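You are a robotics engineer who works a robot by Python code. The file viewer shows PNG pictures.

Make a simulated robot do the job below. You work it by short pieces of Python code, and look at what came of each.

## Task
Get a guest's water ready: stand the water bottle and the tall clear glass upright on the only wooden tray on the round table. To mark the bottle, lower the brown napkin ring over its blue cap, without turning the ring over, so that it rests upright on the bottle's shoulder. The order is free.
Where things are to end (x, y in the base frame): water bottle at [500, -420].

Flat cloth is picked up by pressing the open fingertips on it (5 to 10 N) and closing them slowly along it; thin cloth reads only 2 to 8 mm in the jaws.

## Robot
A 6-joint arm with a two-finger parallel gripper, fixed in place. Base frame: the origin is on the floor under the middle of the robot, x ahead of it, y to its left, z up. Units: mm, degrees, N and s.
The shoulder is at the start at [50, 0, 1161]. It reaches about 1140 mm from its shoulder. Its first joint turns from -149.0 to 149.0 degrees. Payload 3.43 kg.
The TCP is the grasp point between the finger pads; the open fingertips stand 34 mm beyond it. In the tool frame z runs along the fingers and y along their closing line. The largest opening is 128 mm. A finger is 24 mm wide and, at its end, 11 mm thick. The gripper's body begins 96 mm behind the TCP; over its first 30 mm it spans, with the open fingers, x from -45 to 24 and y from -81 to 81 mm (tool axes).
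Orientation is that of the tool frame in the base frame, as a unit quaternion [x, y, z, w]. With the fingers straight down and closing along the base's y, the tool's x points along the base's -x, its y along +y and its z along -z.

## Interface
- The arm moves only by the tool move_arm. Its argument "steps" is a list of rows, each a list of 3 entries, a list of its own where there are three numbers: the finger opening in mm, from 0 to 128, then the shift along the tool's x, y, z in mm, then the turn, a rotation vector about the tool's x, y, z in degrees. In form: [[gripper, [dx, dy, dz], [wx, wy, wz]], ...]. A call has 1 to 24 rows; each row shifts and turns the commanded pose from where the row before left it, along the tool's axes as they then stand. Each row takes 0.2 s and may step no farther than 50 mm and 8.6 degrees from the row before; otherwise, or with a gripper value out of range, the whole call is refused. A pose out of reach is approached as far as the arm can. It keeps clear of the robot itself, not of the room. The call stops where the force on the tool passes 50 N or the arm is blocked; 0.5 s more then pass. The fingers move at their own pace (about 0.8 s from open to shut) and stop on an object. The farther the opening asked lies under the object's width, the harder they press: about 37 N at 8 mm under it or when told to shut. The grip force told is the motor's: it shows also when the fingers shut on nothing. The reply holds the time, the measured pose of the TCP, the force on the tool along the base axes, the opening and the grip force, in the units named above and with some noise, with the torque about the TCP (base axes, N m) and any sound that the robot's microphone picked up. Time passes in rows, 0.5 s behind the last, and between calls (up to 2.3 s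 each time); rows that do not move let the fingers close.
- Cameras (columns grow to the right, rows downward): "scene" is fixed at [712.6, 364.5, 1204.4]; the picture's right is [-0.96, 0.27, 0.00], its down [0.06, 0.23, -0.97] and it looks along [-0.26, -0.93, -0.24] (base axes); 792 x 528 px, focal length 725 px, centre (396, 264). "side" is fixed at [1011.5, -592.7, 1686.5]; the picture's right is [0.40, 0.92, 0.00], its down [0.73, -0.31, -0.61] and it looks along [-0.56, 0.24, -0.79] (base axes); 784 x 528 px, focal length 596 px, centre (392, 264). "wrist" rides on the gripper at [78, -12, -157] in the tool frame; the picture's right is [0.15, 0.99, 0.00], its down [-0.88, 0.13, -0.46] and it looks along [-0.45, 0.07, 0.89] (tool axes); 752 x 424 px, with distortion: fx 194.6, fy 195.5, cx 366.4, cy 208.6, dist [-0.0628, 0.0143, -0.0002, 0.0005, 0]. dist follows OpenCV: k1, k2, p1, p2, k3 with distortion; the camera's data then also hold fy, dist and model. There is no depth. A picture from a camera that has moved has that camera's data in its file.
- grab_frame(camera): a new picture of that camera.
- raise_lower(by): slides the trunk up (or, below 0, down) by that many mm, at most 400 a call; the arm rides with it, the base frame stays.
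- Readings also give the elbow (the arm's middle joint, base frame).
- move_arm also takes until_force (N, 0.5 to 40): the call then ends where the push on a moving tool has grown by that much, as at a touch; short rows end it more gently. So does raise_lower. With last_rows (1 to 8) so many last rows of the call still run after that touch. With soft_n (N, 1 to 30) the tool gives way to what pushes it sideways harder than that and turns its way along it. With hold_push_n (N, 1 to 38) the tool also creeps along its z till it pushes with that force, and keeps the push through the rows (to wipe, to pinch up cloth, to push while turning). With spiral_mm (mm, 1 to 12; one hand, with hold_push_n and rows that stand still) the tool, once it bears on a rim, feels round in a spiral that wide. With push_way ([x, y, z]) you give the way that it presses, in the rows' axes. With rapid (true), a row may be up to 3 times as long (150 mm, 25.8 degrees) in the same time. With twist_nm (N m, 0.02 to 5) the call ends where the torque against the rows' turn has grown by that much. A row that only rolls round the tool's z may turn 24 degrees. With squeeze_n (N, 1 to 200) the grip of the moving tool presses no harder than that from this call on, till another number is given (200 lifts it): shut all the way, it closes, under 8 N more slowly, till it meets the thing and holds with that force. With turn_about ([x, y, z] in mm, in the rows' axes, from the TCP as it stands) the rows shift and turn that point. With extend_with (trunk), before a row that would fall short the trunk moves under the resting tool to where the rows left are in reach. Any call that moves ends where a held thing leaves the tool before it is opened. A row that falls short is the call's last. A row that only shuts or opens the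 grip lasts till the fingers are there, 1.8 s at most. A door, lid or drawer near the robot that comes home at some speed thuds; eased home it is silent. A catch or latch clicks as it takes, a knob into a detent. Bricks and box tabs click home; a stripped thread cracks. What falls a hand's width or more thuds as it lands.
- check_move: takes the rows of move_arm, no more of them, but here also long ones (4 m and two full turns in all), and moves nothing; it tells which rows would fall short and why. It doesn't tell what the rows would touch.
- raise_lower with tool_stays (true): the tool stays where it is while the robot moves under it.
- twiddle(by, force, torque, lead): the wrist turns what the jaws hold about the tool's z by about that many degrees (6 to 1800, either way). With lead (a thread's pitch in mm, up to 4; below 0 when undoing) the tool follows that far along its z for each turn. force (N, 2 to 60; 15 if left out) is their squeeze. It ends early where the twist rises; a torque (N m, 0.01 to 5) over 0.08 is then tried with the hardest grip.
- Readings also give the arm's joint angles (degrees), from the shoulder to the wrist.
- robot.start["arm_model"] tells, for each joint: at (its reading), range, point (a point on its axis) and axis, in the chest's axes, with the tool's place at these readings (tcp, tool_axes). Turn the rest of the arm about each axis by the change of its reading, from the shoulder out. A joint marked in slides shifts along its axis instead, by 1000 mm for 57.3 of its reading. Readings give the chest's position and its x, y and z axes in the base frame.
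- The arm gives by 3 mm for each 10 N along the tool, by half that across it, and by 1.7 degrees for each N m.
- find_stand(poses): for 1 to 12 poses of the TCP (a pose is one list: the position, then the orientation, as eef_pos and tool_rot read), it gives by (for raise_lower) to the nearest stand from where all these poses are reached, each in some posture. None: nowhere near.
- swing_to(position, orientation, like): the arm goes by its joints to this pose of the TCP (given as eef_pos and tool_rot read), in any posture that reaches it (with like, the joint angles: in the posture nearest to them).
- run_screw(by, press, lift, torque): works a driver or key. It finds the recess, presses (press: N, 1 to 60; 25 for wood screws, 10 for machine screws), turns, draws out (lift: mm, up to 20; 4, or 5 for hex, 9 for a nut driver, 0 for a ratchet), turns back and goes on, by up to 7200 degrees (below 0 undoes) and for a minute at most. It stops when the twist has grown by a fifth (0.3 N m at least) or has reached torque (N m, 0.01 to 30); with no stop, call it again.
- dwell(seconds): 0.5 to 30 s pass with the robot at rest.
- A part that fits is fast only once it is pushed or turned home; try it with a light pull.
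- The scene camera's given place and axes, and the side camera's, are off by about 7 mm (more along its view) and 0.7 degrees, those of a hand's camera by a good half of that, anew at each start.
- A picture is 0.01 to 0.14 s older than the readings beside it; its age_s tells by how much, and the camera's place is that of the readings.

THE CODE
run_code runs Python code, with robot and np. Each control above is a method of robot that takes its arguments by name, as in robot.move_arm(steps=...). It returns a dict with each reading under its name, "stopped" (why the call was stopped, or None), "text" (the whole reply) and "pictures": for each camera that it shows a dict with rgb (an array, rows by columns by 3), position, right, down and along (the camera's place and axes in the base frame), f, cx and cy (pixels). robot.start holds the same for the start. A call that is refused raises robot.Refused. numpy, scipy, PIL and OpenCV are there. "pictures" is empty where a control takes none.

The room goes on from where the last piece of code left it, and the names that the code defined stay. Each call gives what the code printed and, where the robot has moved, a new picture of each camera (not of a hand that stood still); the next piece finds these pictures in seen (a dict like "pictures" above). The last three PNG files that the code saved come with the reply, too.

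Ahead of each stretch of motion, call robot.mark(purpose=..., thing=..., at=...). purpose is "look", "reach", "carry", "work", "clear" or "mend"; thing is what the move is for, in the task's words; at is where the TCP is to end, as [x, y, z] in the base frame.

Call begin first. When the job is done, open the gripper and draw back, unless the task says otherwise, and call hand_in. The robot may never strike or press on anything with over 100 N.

Request:
begin()

```text
The code runs in /workdir/runs/start0.
t: 0.0
eef_pos: [789.3, -229.4, 1097.9]
tool_rot: [0.0, 1.0, 0.0, 0.001]
force: [-0.1, -1.4, 0.7]
ft_torque: [0.05, -0.01, 0.02]
width: 128.0
grip_force: 0.0
joint angles: [17.2, 103.3, 0.0, 15.8, 0.0, -103.3, -17.2]
elbow: [695.6, -200.1, 1322.2]
trunk travel left (down, up): [-636.0, 74.0]
chest position: [-0.3, -1.7, 1160.6]
chest axes: [[1.0, 0.0, 0.0001], [0.0, 1.0, 0.0], [-0.0001, 0.0, 1.0]]
at 0 s; pictures: scene, wrist, side
```

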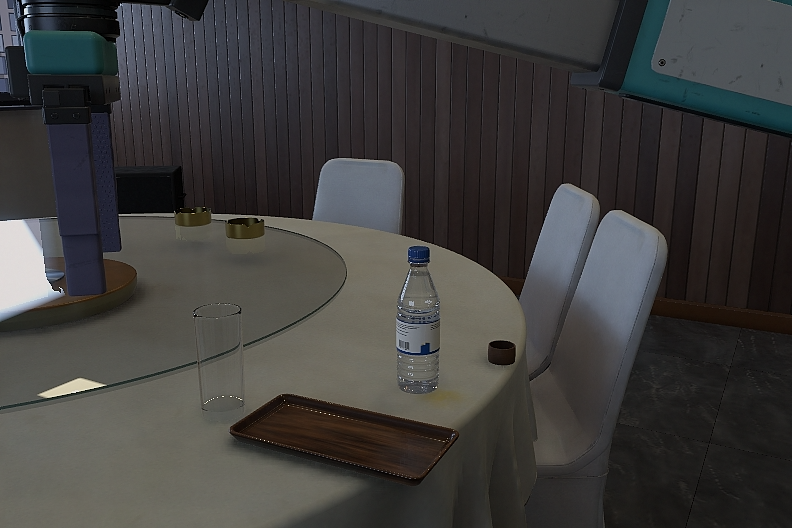

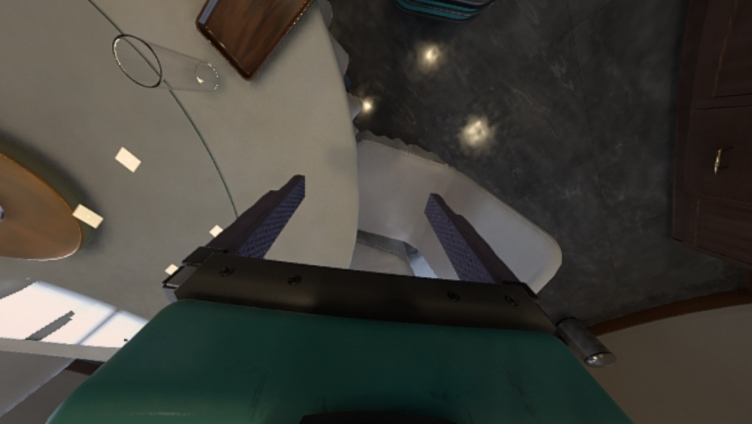

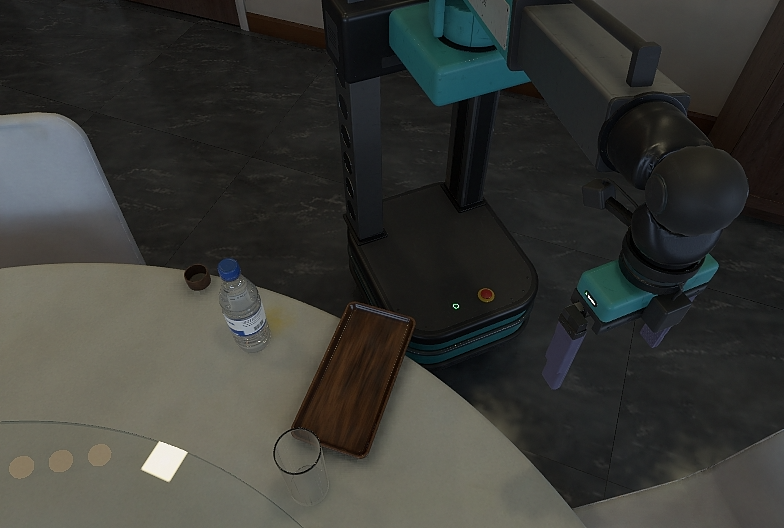

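```python
s=robot.start
print(s.keys())
for k,v in s.items():
    if k not in('pictures',): print(k,v)
for c,p in s['pictures'].items():
    print(c,{k:(v if k!='rgb' else v.shape) for k,v in p.items()})
from PIL import Image
import cv2
def crop(p,box,sc,name,gain=1.0):
    im=p['rgb'] if isinstance(p,dict) else p
    x0,y0,x1,y1=box
    a=im[y0:y1,x0:x1].astype(float)
    a=255*(np.clip(a*gain,0,255)/255)**0.8
    Image.fromarray(a.astype(np.uint8)).resize(((x1-x0)*sc,(y1-y0)*sc),Image.BICUBIC).save(name)
P0=s['pictures']
crop(P0['scene'],(180,230,540,500),4,'a.png',1.5)
crop(P0['side'],(170,240,430,520),4,'b.png',1.5)
```

```text
dict_keys(['stopped', 'text', 't', 'eef_pos', 'tool_rot', 'force', 'ft_torque', 'width', 'grip_force', 'joint angles', 'elbow', 'trunk travel left (down, up)', 'chest position', 'chest axes', 'pictures', 'arm_model'])
stopped None
text t: 0.0
eef_pos: [789.3, -229.4, 1097.9]
tool_rot: [0.0, 1.0, 0.0, 0.001]
force: [-0.1, -1.4, 0.7]
ft_torque: [0.05, -0.01, 0.02]
width: 128.0
grip_force: 0.0
joint angles: [17.2, 103.3, 0.0, 15.8, 0.0, -103.3, -17.2]
elbow: [695.6, -200.1, 1322.2]
trunk travel left (down, up): [-636.0, 74.0]
chest position: [-0.3, -1.7, 1160.6]
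chest axes: [[1.0, 0.0, 0.0001], [0.0, 1.0, 0.0], [-0.0001, 0.0, 1.0]]
t 0.0
eef_pos [789.3, -229.4, 1097.9]
tool_rot [0.0, 1.0, 0.0, 0.001]
force [-0.1, -1.4, 0.7]
ft_torque [0.05, -0.01, 0.02]
width 128.0
grip_force 0.0
joint angles [17.2, 103.3, 0.0, 15.8, 0.0, -103.3, -17.2]
elbow [695.6, -200.1, 1322.2]
trunk travel left (down, up) [-636.0, 74.0]
chest position [-0.3, -1.7, 1160.6]
chest axes [[1.0, 0.0, 0.0001], [0.0, 1.0, 0.0], [-0.0001, 0.0, 1.0]]
arm_model {'at': [17.19, 103.29, 0.0, 15.77, -0.01, -103.29, -17.2], 'range': [[-147.0, 147.0], [38.0, 138.0], [0.0, 0.0], [0.0, 22.0], [-164.0, 164.0], [-115.0, 115.0], [-172.0, 172.0]], 'point': [[50.1, 0.0, -129.8], [50.1, 0.0, 0.2], [422.0, -115.1, 92.1], [696.4, -200.0, 159.9], [696.4, -200.0, 159.9], [789.4, -228.8, 182.9], [789.4, -228.8, 117.9]], 'axis': [[-0.0001, 0.0, -1.0], [-0.2956, -0.9553, 0.0], [0.0, 0.0, 0.0], [0.9297, -0.2877, 0.2298], [0.9297, -0.2877, 0.2298], [-0.2956, -0.9553, 0.0001], [-0.0001, -0.0001, -1.0]], 'slides': [False, False, False, True, False, False, False], 'tcp': [789.4, -228.8, -63.1], 'tool_axes': [[-1.0, 0.0, 0.0001], [0.0, 1.0, -0.0001], [-0.0001, -0.0001, -1.0]]}
scene {'position': array([ 712.6,  364.5, 1204.4]), 'right': array([-0.9635,  0.2679,  0.    ]), 'down': array([ 0.0648,  0.233 , -0.9703]), 'along': array([-0.2599, -0.9348, -0.2419]), 'f': 725.3, 'cx': 396.0, 'cy': 264.0, 'age_s': 0.076, 'rgb': (528, 792, 3)}
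wrist {'position': array([ 711.2, -240.4, 1253.1]), 'right': array([-0.1474,  0.989 , -0.0011]), 'down': array([0.8802, 0.1317, 0.4559]), 'along': array([ 0.451 ,  0.0663, -0.89  ]), 'f': 194.6, 'cx': 366.4, 'cy': 208.6, 'fy': 195.5, 'dist': array([-0.0628,  0.0143, -0.0002,  0.0005,  0.    ]), 'model': 'radial', 'age_s': 0.088, 'rgb': (424, 752, 3)}
side {'position': array([1011.5, -592.7, 1686.5]), 'right': array([0.3965, 0.918 , 0.    ]), 'down': array([ 0.7257, -0.3134, -0.6125]), 'along': array([-0.5623,  0.2428, -0.7905]), 'f': 595.8, 'cx': 392.0, 'cy': 264.0, 'age_s': 0.096, 'rgb': (528, 784, 3)}
at 0 s; pictures: a.png, b.png
```

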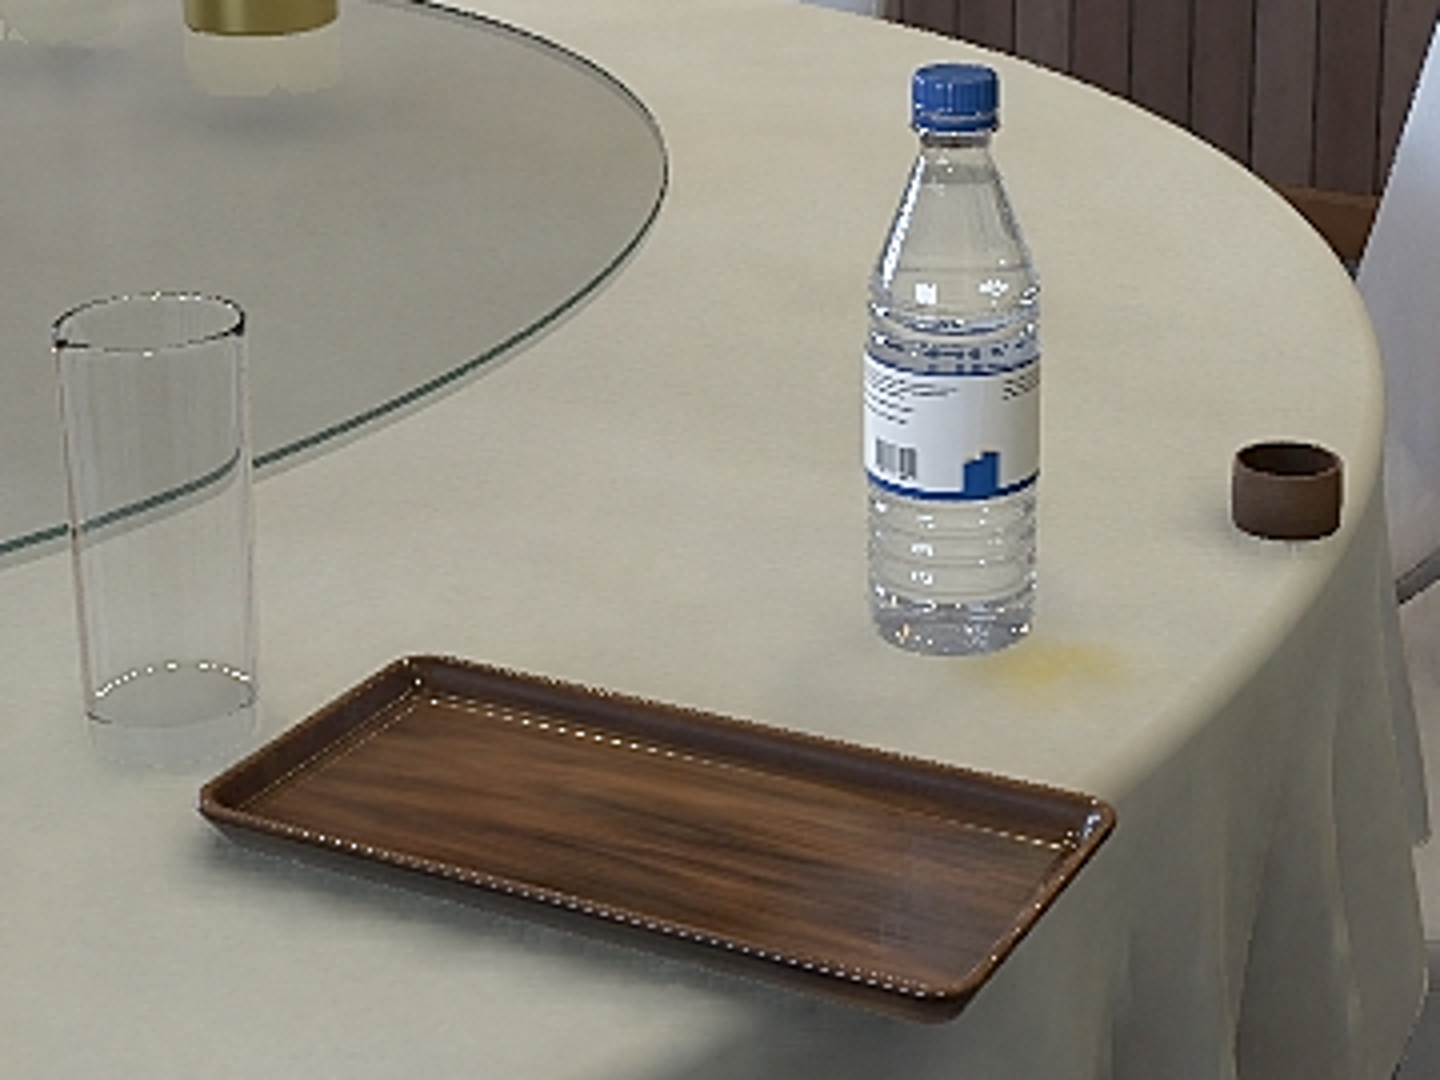

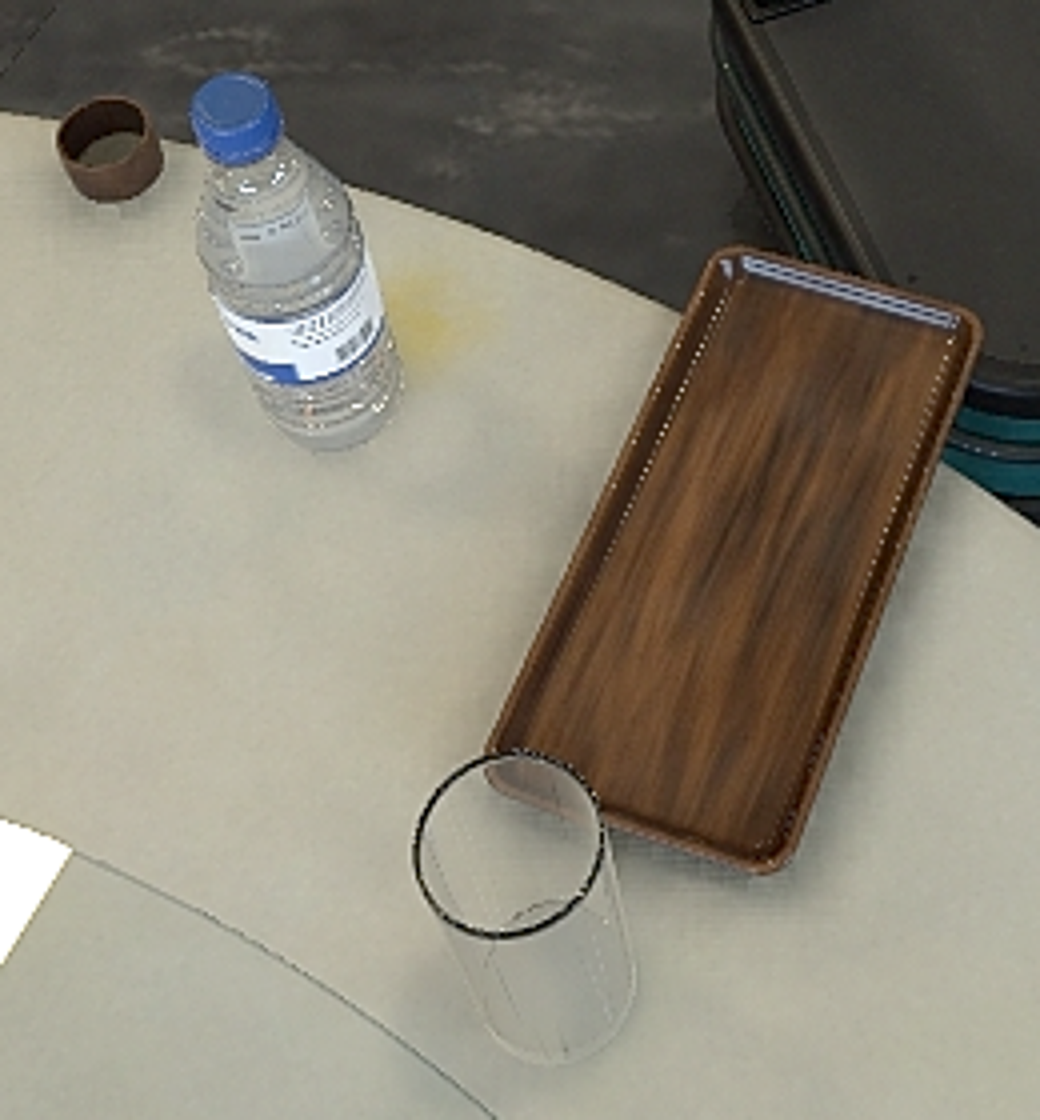

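```python
from scipy.spatial.transform import Rotation as Rot
from scipy.optimize import least_squares
def ray(p,uv):
    u,v=uv
    if 'dist' in p:
        K=np.array([[p['f'],0,p['cx']],[0,p['fy'],p['cy']],[0,0,1]])
        x,y=cv2.undistortPointsIter(np.array([[[u,v]]],float),K,np.array(p['dist']),None,None,(3,100,1e-9))[0,0]
    else:
        x=(u-p['cx'])/p['f'];y=(v-p['cy'])/p['f']
    d=p['along']+x*p['right']+y*p['down']
    return np.array(p['position'],float),d/np.linalg.norm(d)
def proj(p,X):
    X=np.atleast_2d(np.array(X,float))-p['position']
    c=np.stack([X@p['right'],X@p['down'],X@p['along']],1)
    x=c[:,0]/c[:,2];y=c[:,1]/c[:,2]
    if 'dist' in p:
        k1,k2,p1,p2,k3=p['dist'];r2=x*x+y*y;f=1+k1*r2+k2*r2**2+k3*r2**3
        x,y=x*f+2*p1*x*y+p2*(r2+2*x*x),y*f+p1*(r2+2*y*y)+2*p2*x*y
        return np.stack([p['cx']+p['f']*x,p['cy']+p['fy']*y],1)
    return np.stack([p['cx']+p['f']*x,p['cy']+p['f']*y],1)
def tri(obs):
    A=np.zeros((3,3));b=np.zeros(3);R=[]
    for p,uv in obs:
        o,d=ray(p,uv);M=np.eye(3)-np.outer(d,d);A+=M;b+=M@o;R.append((o,M))
    X=np.linalg.solve(A,b)
    return X.round(1),[round(float(np.linalg.norm(M@(X-o))),1) for o,M in R]
def onz(p,uv,z):
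    o,d=ray(p,uv);return (o+d*(z-o[2])/d[2]).round(1)
sc,sd,wr=P0['scene'],P0['side'],P0['wrist']
A=lambda x,y:(180+x/4-.5,230+y/4-.5)
B=lambda x,y:(170+x/4-.5,240+y/4-.5)
print('cap top',tri([(sc,A(956,72)),(sd,B(232,103))]))
print('ring top',tri([(sc,A(1287,459)),(sd,B(103,133))]))
print('glass top',tri([(sc,A(150,322)),(sd,B(510,844)),(wr,(137,61))]))
print('glass top',tri([(sc,A(150,322)),(sd,B(510,844))]))
for a,b in [((412,655),(484,768)),((200,800),(775,872)),((960,1000),(982,315)),((1113,805),(725,247))]:
    print('tray',tri([(sc,A(*a)),(sd,B(*b))]))
crop(P0['wrist'],(90,0,380,150),5,'c.png',1.3)
```

```text
cap top (array([ 410.2, -602.9,  976.2]), [0.0, 0.0])
ring top (array([ 247.7, -665.4,  791.2]), [0.4, 0.4])
glass top (array([ 693.8, -594.3,  908.8]), [1.4, 2.2, 3.4])
glass top (array([ 695.6, -594.1,  909.2]), [0.6, 0.6])
tray (array([ 611.6, -594.2,  779.7]), [1.1, 1.1])
tray (array([ 692.1, -504. ,  777.2]), [1.6, 1.6])
tray (array([ 494.5, -324.5,  777.8]), [0.6, 0.6])
tray (array([ 415.2, -418. ,  780.1]), [0.8, 0.8])
at 0 s; pictures: c.png
```

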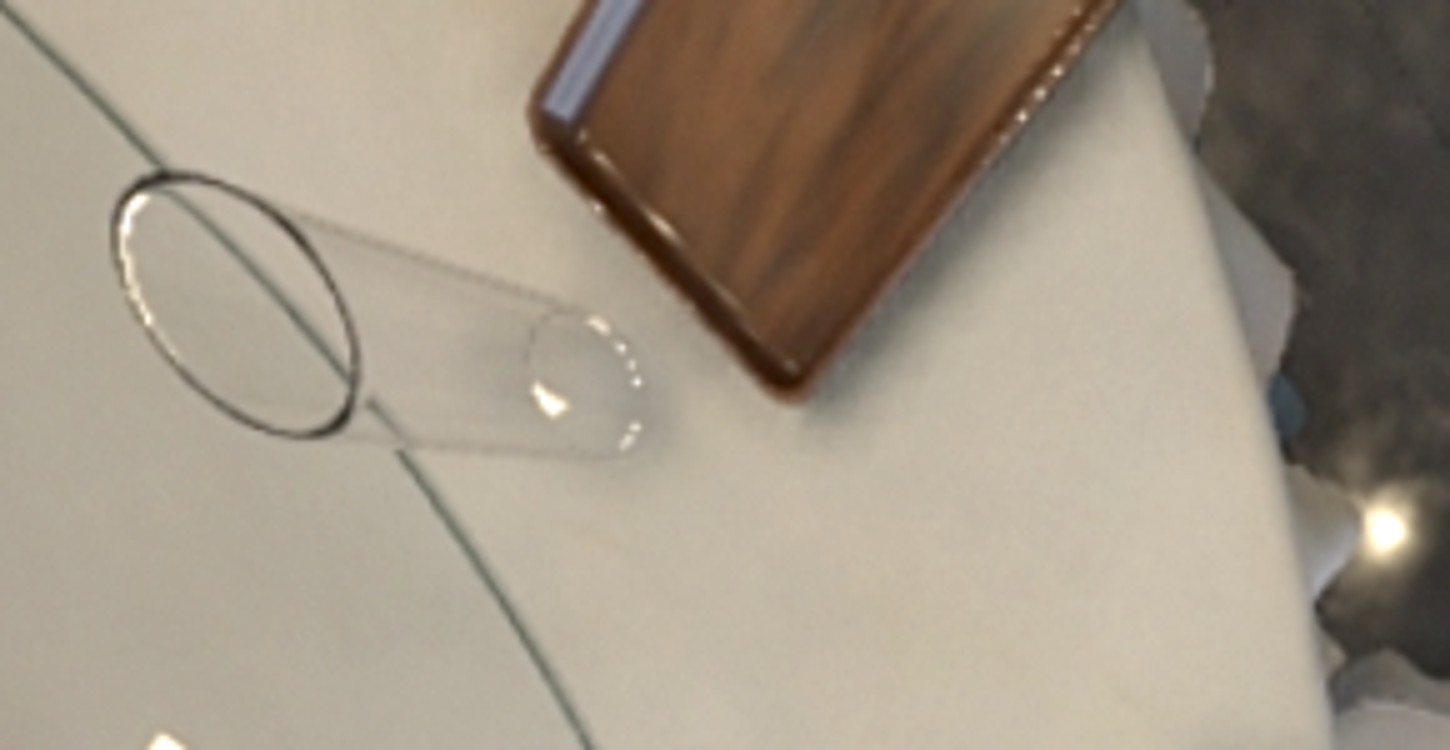

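```python
E=np.array([onz(sd,uv,758) for uv in [B(10,113),B(180,144),B(400,198),B(680,314),B(950,466),B(1035,525),(480,416),(540,473),(578,520)]])
print(E)
r=least_squares(lambda q:np.linalg.norm(E[:,:2]-q[:2],axis=1)-q[2],[1000,-1000,900]);print(r.x,r.fun.round(1))
TC=r.x
for nm,xy in dict(bot=[500,-420],end=[455,-371],ring=[248,-665],trayc=[553,-460]).items(): print(nm,TC[2]-np.linalg.norm(np.array(xy)-TC[:2]))
def circ(c,r,n=60):
    t=np.linspace(0,2*np.pi,n);return np.array(c)+np.stack([r*np.cos(t),r*np.sin(t),0*t],1)
def over(p,box,s,name,curves,gain=1.4):
    crop(p,box,s,name,gain);im=np.array(Image.open(name))
    for C in curves:
        uv=(proj(p,C)+.5-np.array(box[:2]))*s-.5
        for q in uv: cv2.circle(im,(int(round(q[0])),int(round(q[1]))),1,(255,0,0),-1)
    Image.fromarray(im).save(name)
cs=[circ([410.2,-602.9,976],15),circ([410.2,-602.9,958],15),circ([410.2,-602.9,760],30),circ([410.2,-602.9,825],32),circ([410.2,-602.9,872],32),circ([410.2,-602.9,900],31),
circ([247.7,-665.4,791],22),circ([247.7,-665.4,760],22),circ([695.6,-594.1,909],32),circ([695.6,-594.1,760],29)]
over(sc,(180,230,540,500),4,'a.png',cs);over(sd,(170,240,430,520),4,'b.png',cs)
```

```text
[[ 188.4 -707.4  758. ]
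 [ 240.3 -635.2  758. ]
 [ 313.7 -546.2  758. ]
 [ 428.2 -446.2  758. ]
 [ 549.6 -364.5  758. ]
 [ 590.5 -342.6  758. ]
 [ 699.  -300.   758. ]
 [ 818.3 -259.4  758. ]
 [ 899.8 -244.9  758. ]]
[ 1052.21133372 -1257.99950094  1024.31481696] [ 0.1 -1.   1.4 -0.4  0.8  0.9 -3.3  1.3  0.2]
bot 20.730978576892312
end -44.99780888458372
ring 25.112996806703336
trayc 83.03103445107683
at 0 s; pictures: a.png, b.png
```

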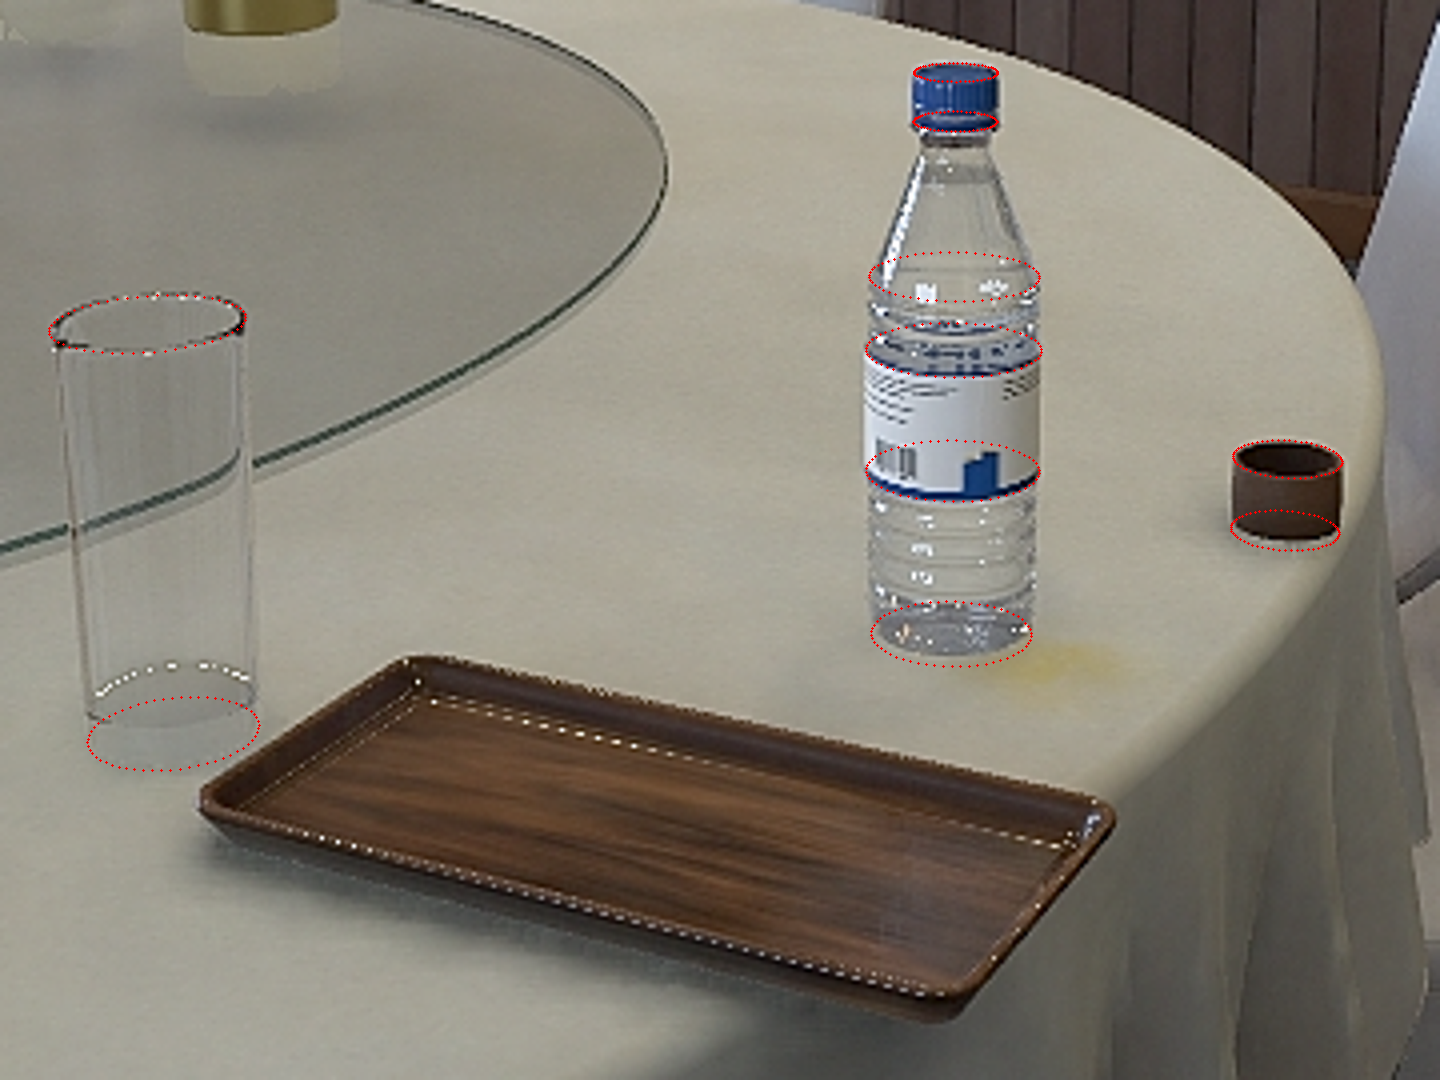

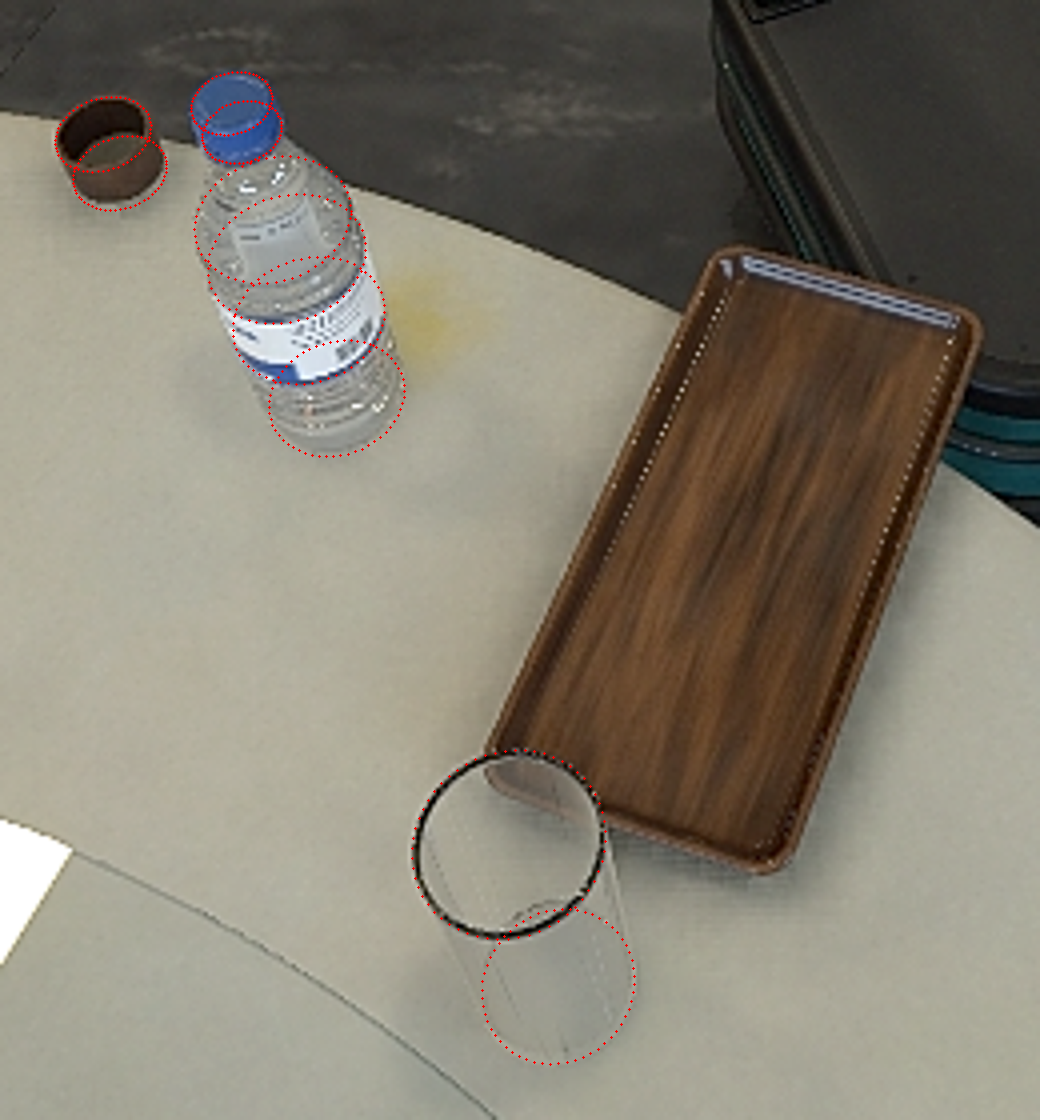

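```python
def Rof(r): return Rot.from_quat(r['tool_rot'])
def fingers(r,w=None):
    w=r['width'] if w is None else w
    out=[]
    for s_ in(-1,1):
        c=[[-12,s_*w/2,34],[12,s_*w/2,34],[12,s_*(w/2+11),34],[-12,s_*(w/2+11),34]]
        for i in range(4):
            out.append(np.linspace(c[i],c[(i+1)%4],10))
            out.append(np.linspace(c[i],np.array(c[i])-[0,0,68],10))
    return [Rof(r).apply(o)+r['eef_pos'] for o in out]
F=fingers(s)
over(sc,(20,150,160,320),6,'a.png',F,2);over(sd,(520,270,720,410),6,'b.png',F,2);over(wr,(220,150,520,300),5,'c.png',F,2)
print('chair',tri([(sc,(655,229)),(sd,(66,117))]),tri([(sc,(612,211)),(sd,(66,117))]))
```

```text
chair (array([-121.9, -807.2,  933.6]), [2.8, 2.8]) (array([ -25.5, -792.6,  984.2]), [8.9, 8.9])
at 0 s; pictures: a.png, b.png, c.png
```

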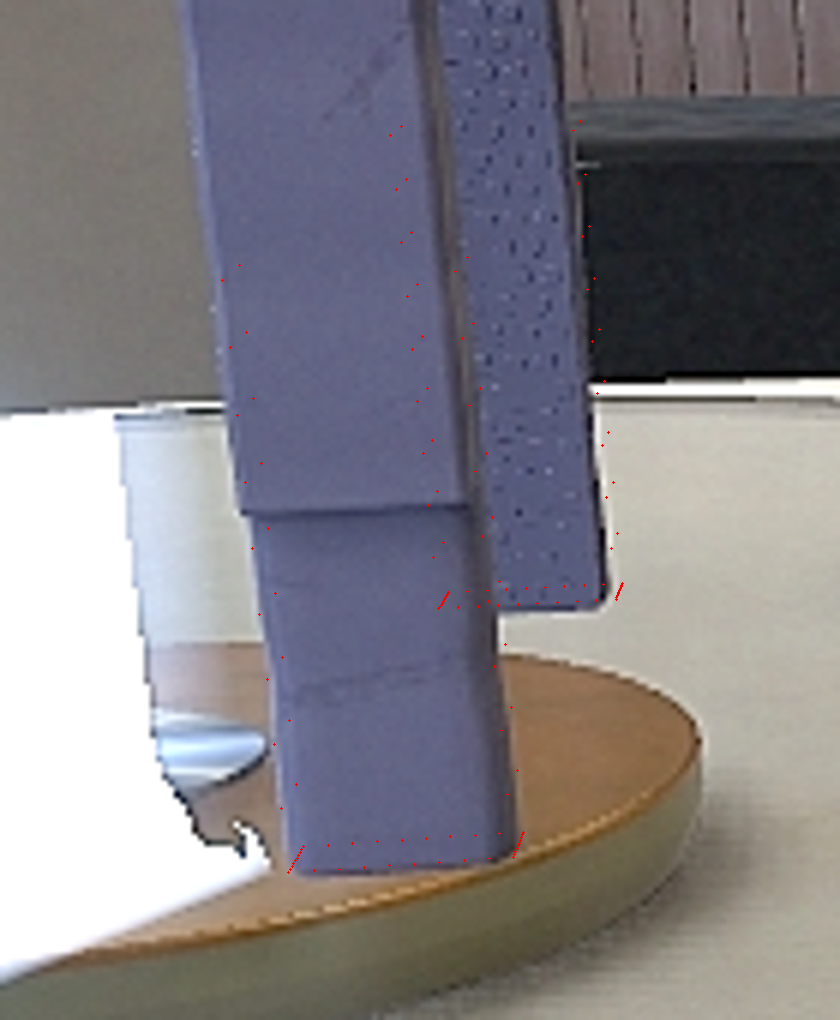

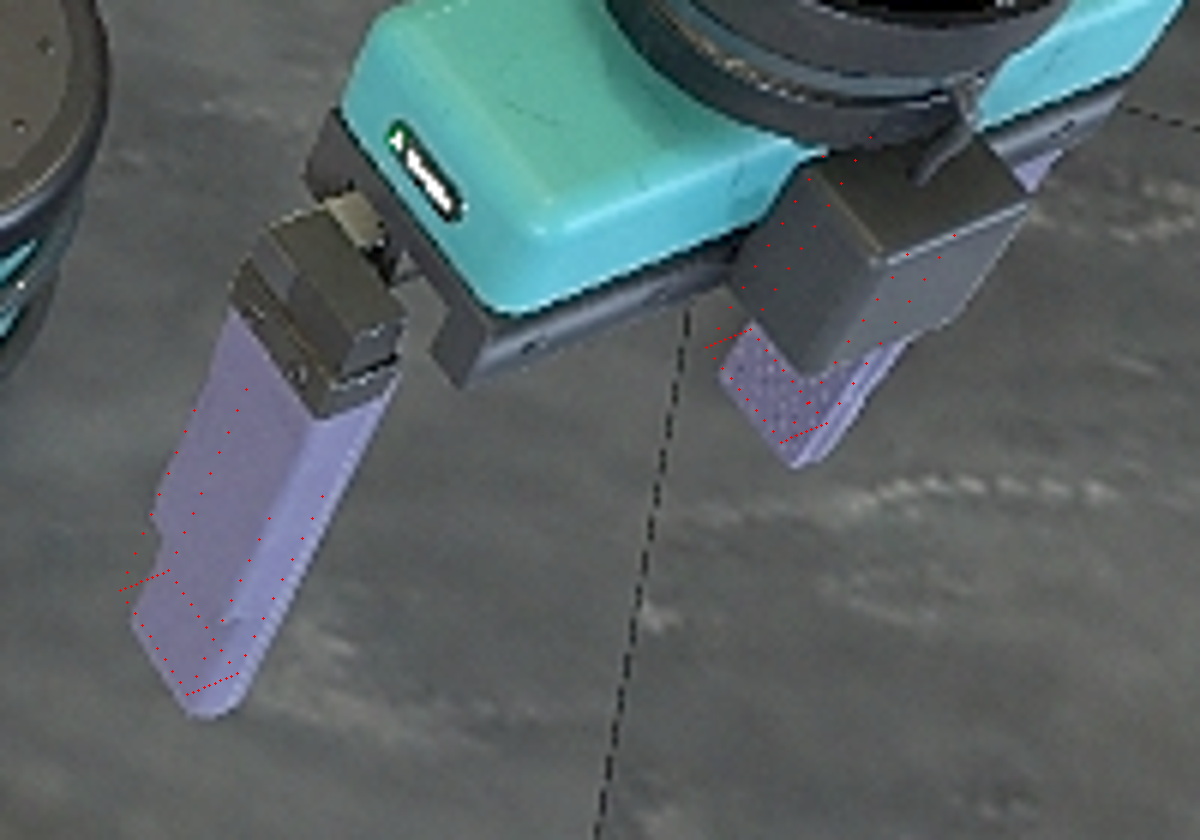

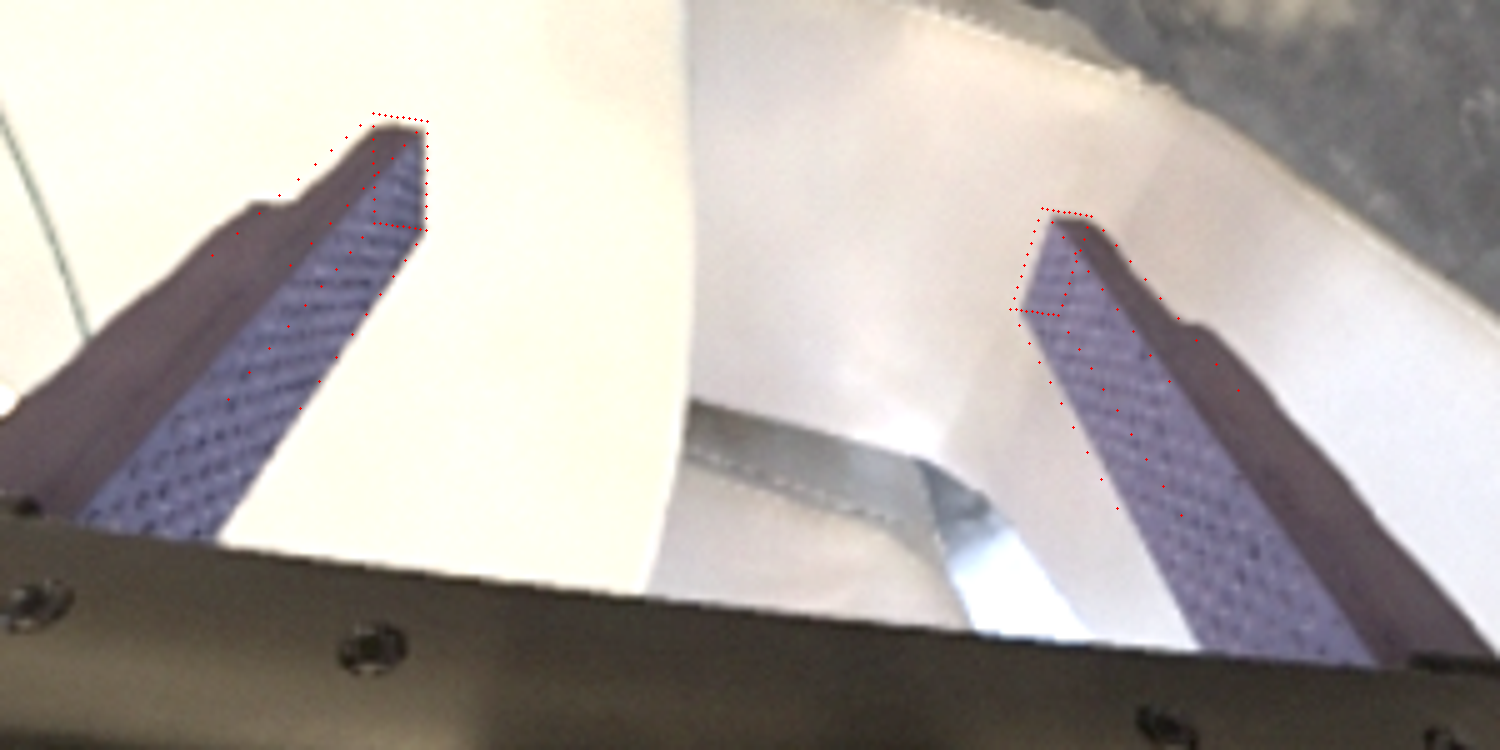

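```python
cur=s
RD=Rot.from_quat([0,1,0,0])
def Ryaw(a): return Rot.from_euler('z',a,degrees=True)*RD
def smooth(pts,rad):
    pts=[np.array(p,float) for p in pts];out=[pts[0]]
    for i in range(1,len(pts)-1):
        a,b,c=pts[i-1],pts[i],pts[i+1]
        la=np.linalg.norm(a-b);lc=np.linalg.norm(c-b)
        ra=min(rad,la*(1 if i==1 else .5));rc=min(rad,lc*(1 if i==len(pts)-2 else .5))
        p0=b+(a-b)/la*ra;p2=b+(c-b)/lc*rc
        for t in np.linspace(0,1,12): out.append((1-t)**2*p0+2*t*(1-t)*b+t*t*p2)
    out.append(pts[-1]);return np.array(out)
def plan(wps,g,g0=None,R1=RD,v=45,acc=14,rad=40):
    P=smooth([cur['eef_pos']]+list(wps),rad)
    S=np.r_[0,np.cumsum(np.linalg.norm(np.diff(P,axis=0),axis=1))];L=S[-1]
    R0=Rof(cur);rv=(R0.inv()*R1).as_rotvec()
    n=1
    while True:
        st=np.array([min(v,acc*(i+.7),acc*(n-i-.4)) for i in range(n)])
        if st.sum()>=L and np.degrees(np.linalg.norm(rv))*st.max()/st.sum()<8.4:break
        n+=1
    u=np.r_[0,np.cumsum(st)]/st.sum()
    Q=np.stack([np.interp(u*L,S,P[:,k]) for k in range(3)],1)
    rows=[]
    for i in range(n):
        Ri=R0*Rot.from_rotvec(rv*u[i])
        gi=g if g0 is None else g0+(g-g0)*min(1,u[i+1]*1.3)
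        rows.append([float(gi),Ri.inv().apply(Q[i+1]-Q[i]).tolist(),np.degrees(rv*(u[i+1]-u[i])).tolist()])
    return rows
LOG=[]
def mv(rows,**k):
    global cur
    cur=robot.move_arm(steps=rows,**k);LOG.append(cur);print(cur['text']);return cur
rows=plan([[700,-575,1040],[694,-594,975]],100,rad=60)
print(len(rows),robot.check_move(steps=rows)['text'])
robot.mark(purpose='reach',thing='tall clear glass',at=[694,-594,890])
mv(rows);
```

```text
13 every row is in reach
t: 3.0
eef_pos: [693.9, -593.8, 975.6]
tool_rot: [0.0, 1.0, 0.0, 0.001]
force: [0.3, -0.8, -0.2]
ft_torque: [0.03, -0.01, -0.02]
width: 100.0
grip_force: 0.1
joint angles: [42.7, 93.9, 0.0, 20.5, 0.0, -94.0, -42.7]
elbow: [621.6, -526.6, 1214.2]
joints allow a turn about the tool's z of: [210.0, -130.0]
trunk travel left (down, up): [-636.0, 74.0]
chest position: [-0.3, -1.7, 1160.6]
chest axes: [[1.0, 0.0, 0.0001], [0.0, 1.0, 0.0], [-0.0001, 0.0, 1.0]]
at 3 s; pictures: scene, wrist, side
```

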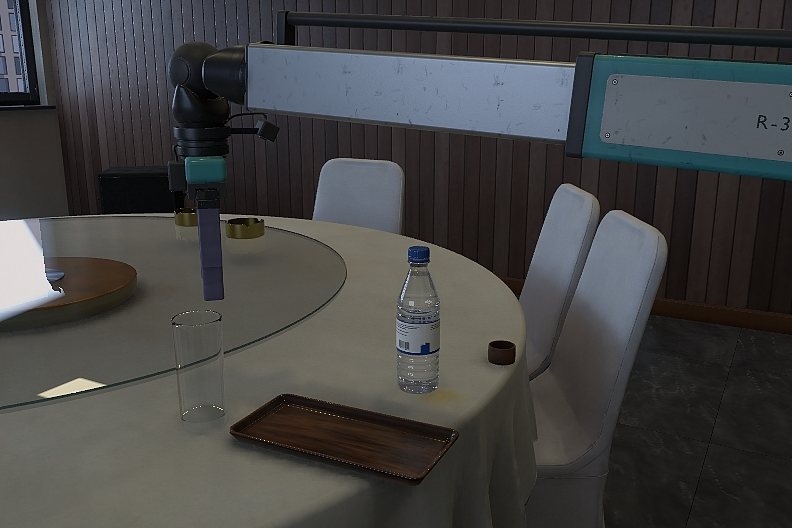

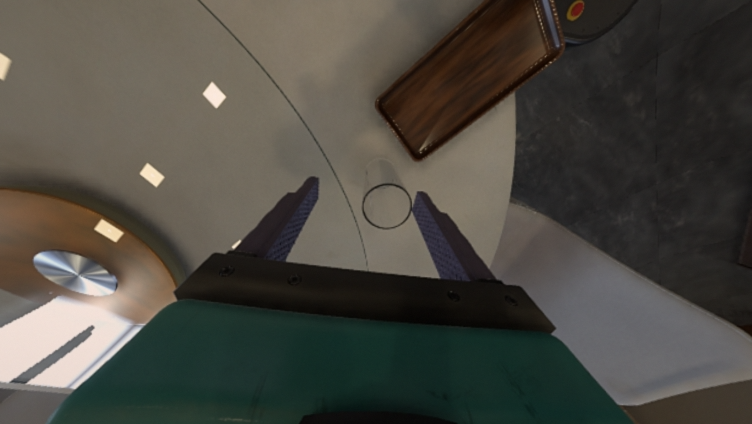

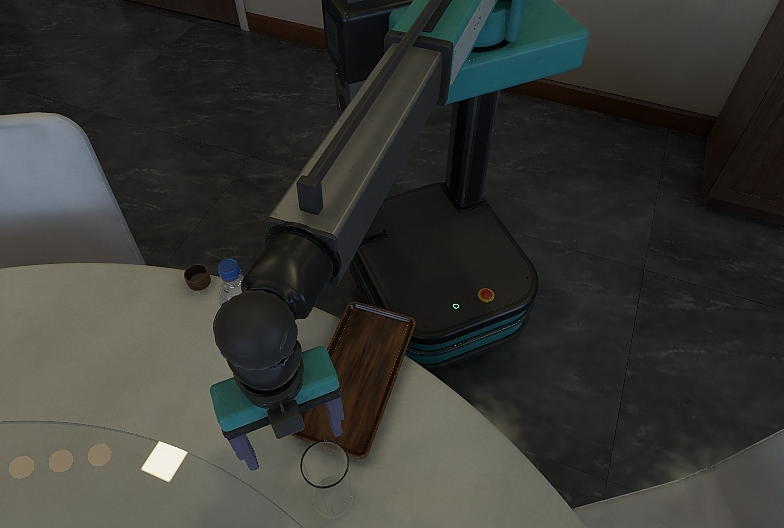

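```python
P1=dict(seen)
def grab():
    return {c:robot.grab_frame(camera=c)['pictures'][c] for c in('scene','side','wrist')}
P1b=grab()
print(tri([(P1['scene'],(196.5,318)),(P1['side'],(324.5,464)),(P1['wrist'],(387.3,206))]))
G,_=tri([(P1['scene'],(196.5,318)),(P1['side'],(324.5,464)),(P1['wrist'],(387.3,206))])
cs=[circ(G,31.5),circ([G[0],G[1],760],29)]+fingers(cur)
over(P1b['scene'],(140,250,300,440),5,'a.png',cs);over(P1b['side'],(210,380,400,528),6,'b.png',cs);over(P1b['wrist'],(290,90,480,260),6,'c.png',cs)
```

```text
(array([ 723.7, -564.1,  908.4]), [2.4, 4.2, 3.2])
at 3 s; pictures: a.png, b.png, c.png
```

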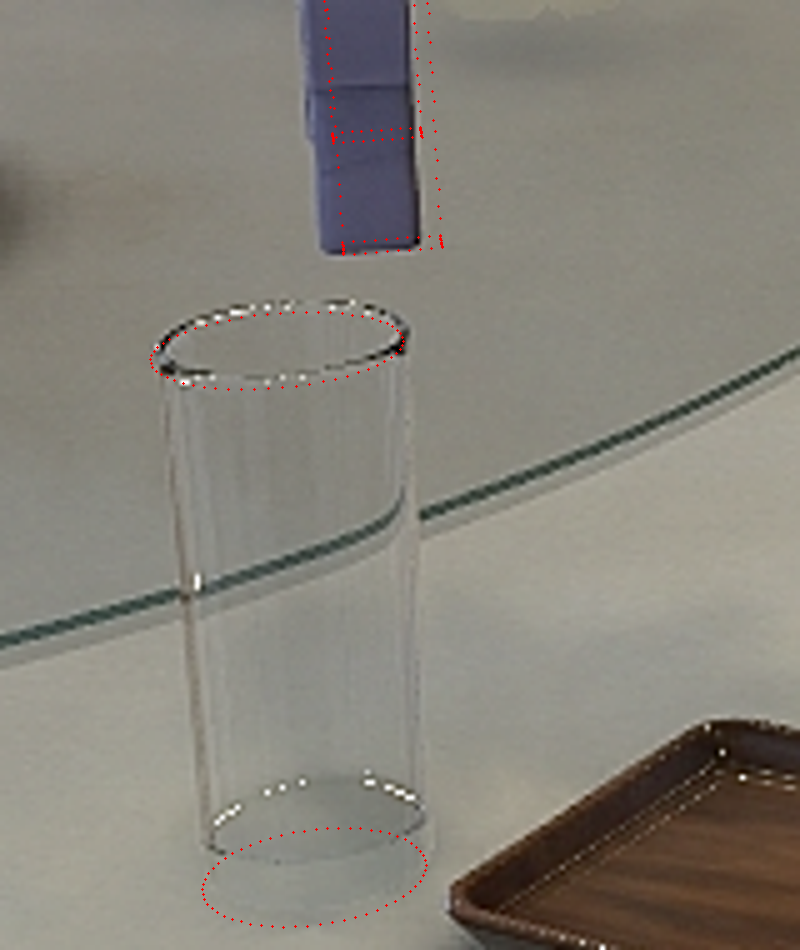

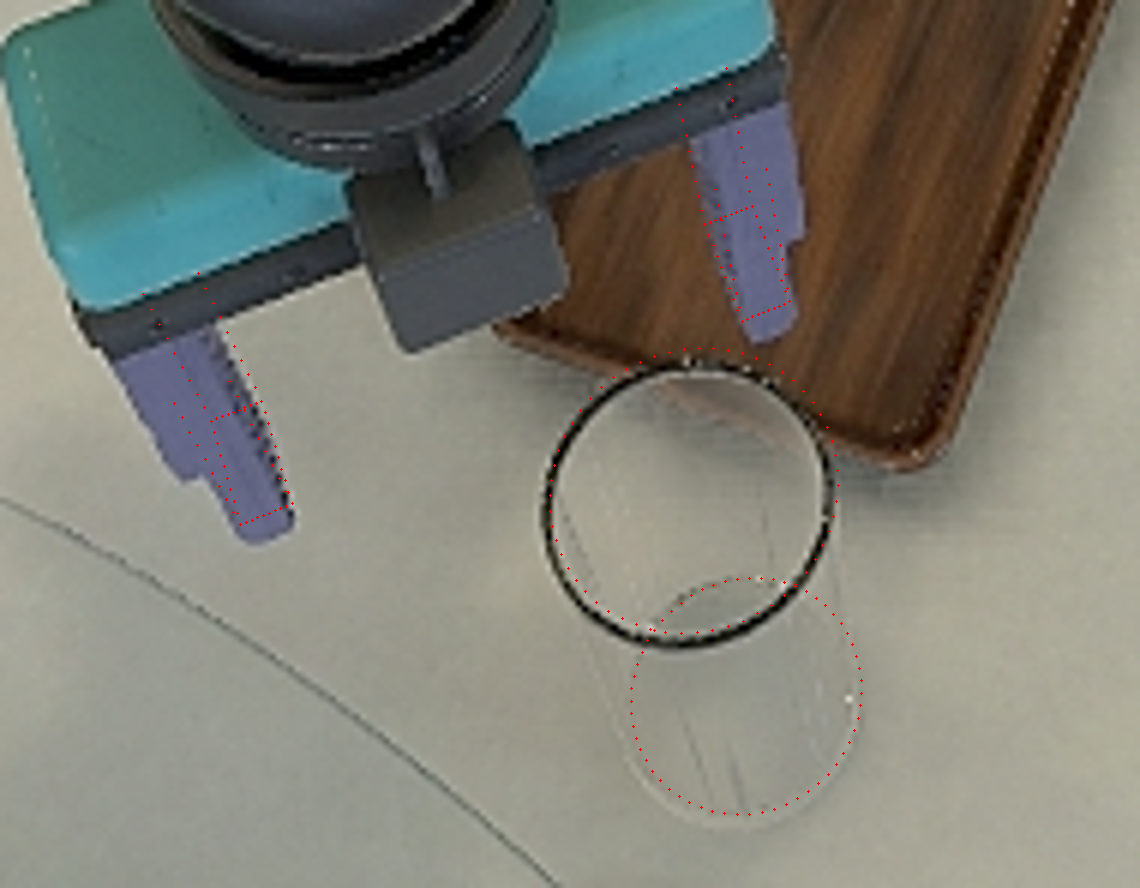

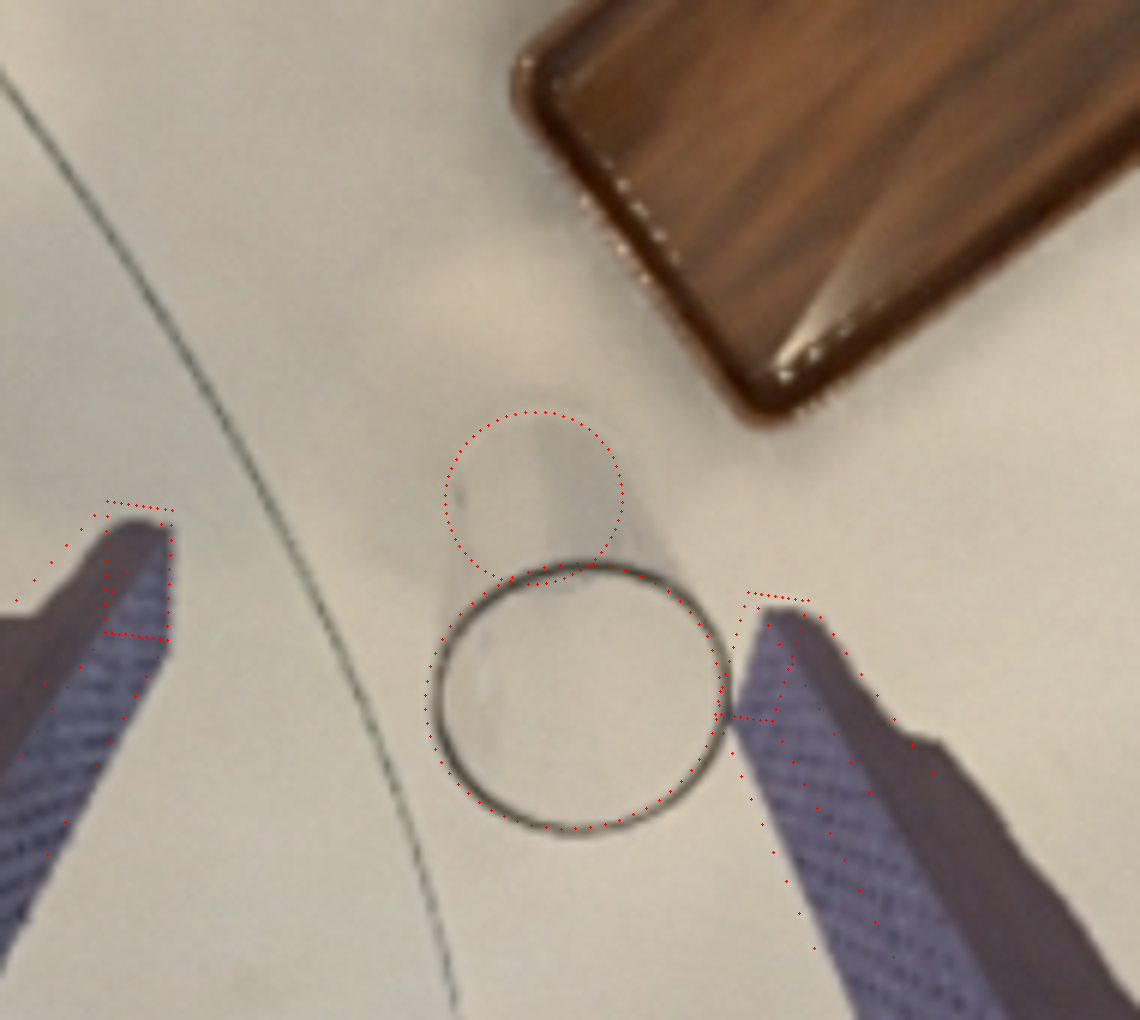

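```python
r0=s;r1=LOG[0]
def T(r,x): return Rof(r).apply(x)+r['eef_pos']
def adj(p,q):
    M=np.stack([p['right'],p['down'],p['along']],1)
    M2=M@Rot.from_rotvec(np.radians(q[3:6])).as_matrix()
    d=dict(p);d['position']=p['position']+M@q[:3];d['right'],d['down'],d['along']=M2.T;return d
CI=dict(scene=0,side=1,wrist=2)
known=[]
def kn(c,P,r,x,off,sig=.7): X=T(r,x);known.append((c,P[c],X,proj(P[c],X)[0]+off,sig))
kn('scene',P0,r0,[0,70,34],(-.6,.5));kn('scene',P0,r0,[0,-70,34],(-1.7,1))
kn('side',P0,r0,[0,-70,34],(1.5,4.5));kn('side',P0,r0,[0,70,34],(2,4.6))
kn('wrist',P0,r0,[0,-64,34],(-.7,1.2),.5);kn('wrist',P0,r0,[0,64,34],(2.2,1.3),.5)
kn('scene',P1,r1,[0,56,34],(-4.3,0),.5)
kn('side',P1,r1,[-12,-56,34],(.7,4));kn('side',P1,r1,[-12,56,34],(1.2,4.3))
kn('wrist',P1,r1,[0,-50,34],(0,1.9),.5);kn('wrist',P1,r1,[0,50,34],(2.8,1.8),.5)
def C(box,s_): return lambda x,y:(box[0]+(x+.5)/s_-.5,box[1]+(y+.5)/s_-.5)
W0=C((90,0),5);W1=C((290,90),6)
feats={'cap':[('scene',sc,A(956,72)),('side',sd,B(232,103))],
'ring':[('scene',sc,A(1287,459)),('side',sd,B(103,133))],
'g0':[('scene',sc,A(150,322)),('side',sd,B(510,844)),('wrist',wr,W0(237,306))],
'g1':[('scene',sc,C((140,250),5)(284,341)),('side',sd,C((210,380),6)(688,504)),('wrist',P1['wrist'],W1(582,698))],
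't0':[('scene',sc,A(412,655)),('side',sd,B(484,768)),('wrist',wr,W0(530,118)),('wrist',P1['wrist'],W1(512,85))],
't1':[('scene',sc,A(200,800)),('side',sd,B(775,872)),('wrist',wr,W0(790,405)),('wrist',P1['wrist'],W1(768,428))],
't2':[('scene',sc,A(960,1000)),('side',sd,B(982,315))],'t3':[('scene',sc,A(1113,805)),('side',sd,B(725,247))]}
def BA():
    global Q,FX
    names=list(feats);x0=np.r_[np.zeros(18),np.concatenate([tri([(p,uv) for c,p,uv in feats[n]])[0] for n in names])]
    def res(x):
        q=x[:18].reshape(3,6);o=[(q/np.array([[4,4,7,.45,.45,.45]]*2+[[2.3,2.3,4,.25,.25,.25]])).ravel()]
        for c,p,X,uv,sg in known:o.append((proj(adj(p,q[CI[c]]),X)[0]-uv)/sg)
        for i,n in enumerate(names):
            for c,p,uv in feats[n]:o.append((proj(adj(p,q[CI[c]]),x[18+3*i:21+3*i])[0]-uv)/(1.3 if n[0]=='t' else .5))
        return np.concatenate(o)
    r=least_squares(res,x0);Q=r.x[:18].reshape(3,6);FX={n:r.x[18+3*i:21+3*i] for i,n in enumerate(names)}
    print(Q.round(2),'cost',r.cost,'max',abs(r.fun).max())
    for n in names:print(n,FX[n].round(1))
BA()
def cal(P): return {c:adj(p,Q[CI[c]]) for c,p in P.items()}
G=FX['g1']
print(robot.check_move(steps=plan([[G[0],G[1],965],[G[0],G[1],890]],100))['text'])
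```

```text
[[ 1.43 -1.87 -9.97 -0.07  0.31 -0.14]
 [-0.95 -1.88  1.55  0.25 -0.04 -0.03]
 [-0.39 -1.37  4.8   0.19 -0.23 -0.03]] cost 16.39342433985313 max 2.397207723123529
cap [ 402.9 -602.2  976.8]
ring [ 237.4 -665.   789.9]
g0 [ 690.2 -592.9  909. ]
g1 [ 719.4 -565.2  908.9]
t0 [ 604.9 -593.   777.9]
t1 [ 686.2 -502.   775.7]
t2 [ 487.2 -322.3  776.2]
t3 [ 406.8 -416.3  778.8]
every row is in reach
at 3 s; pictures: scene, wrist, side
```

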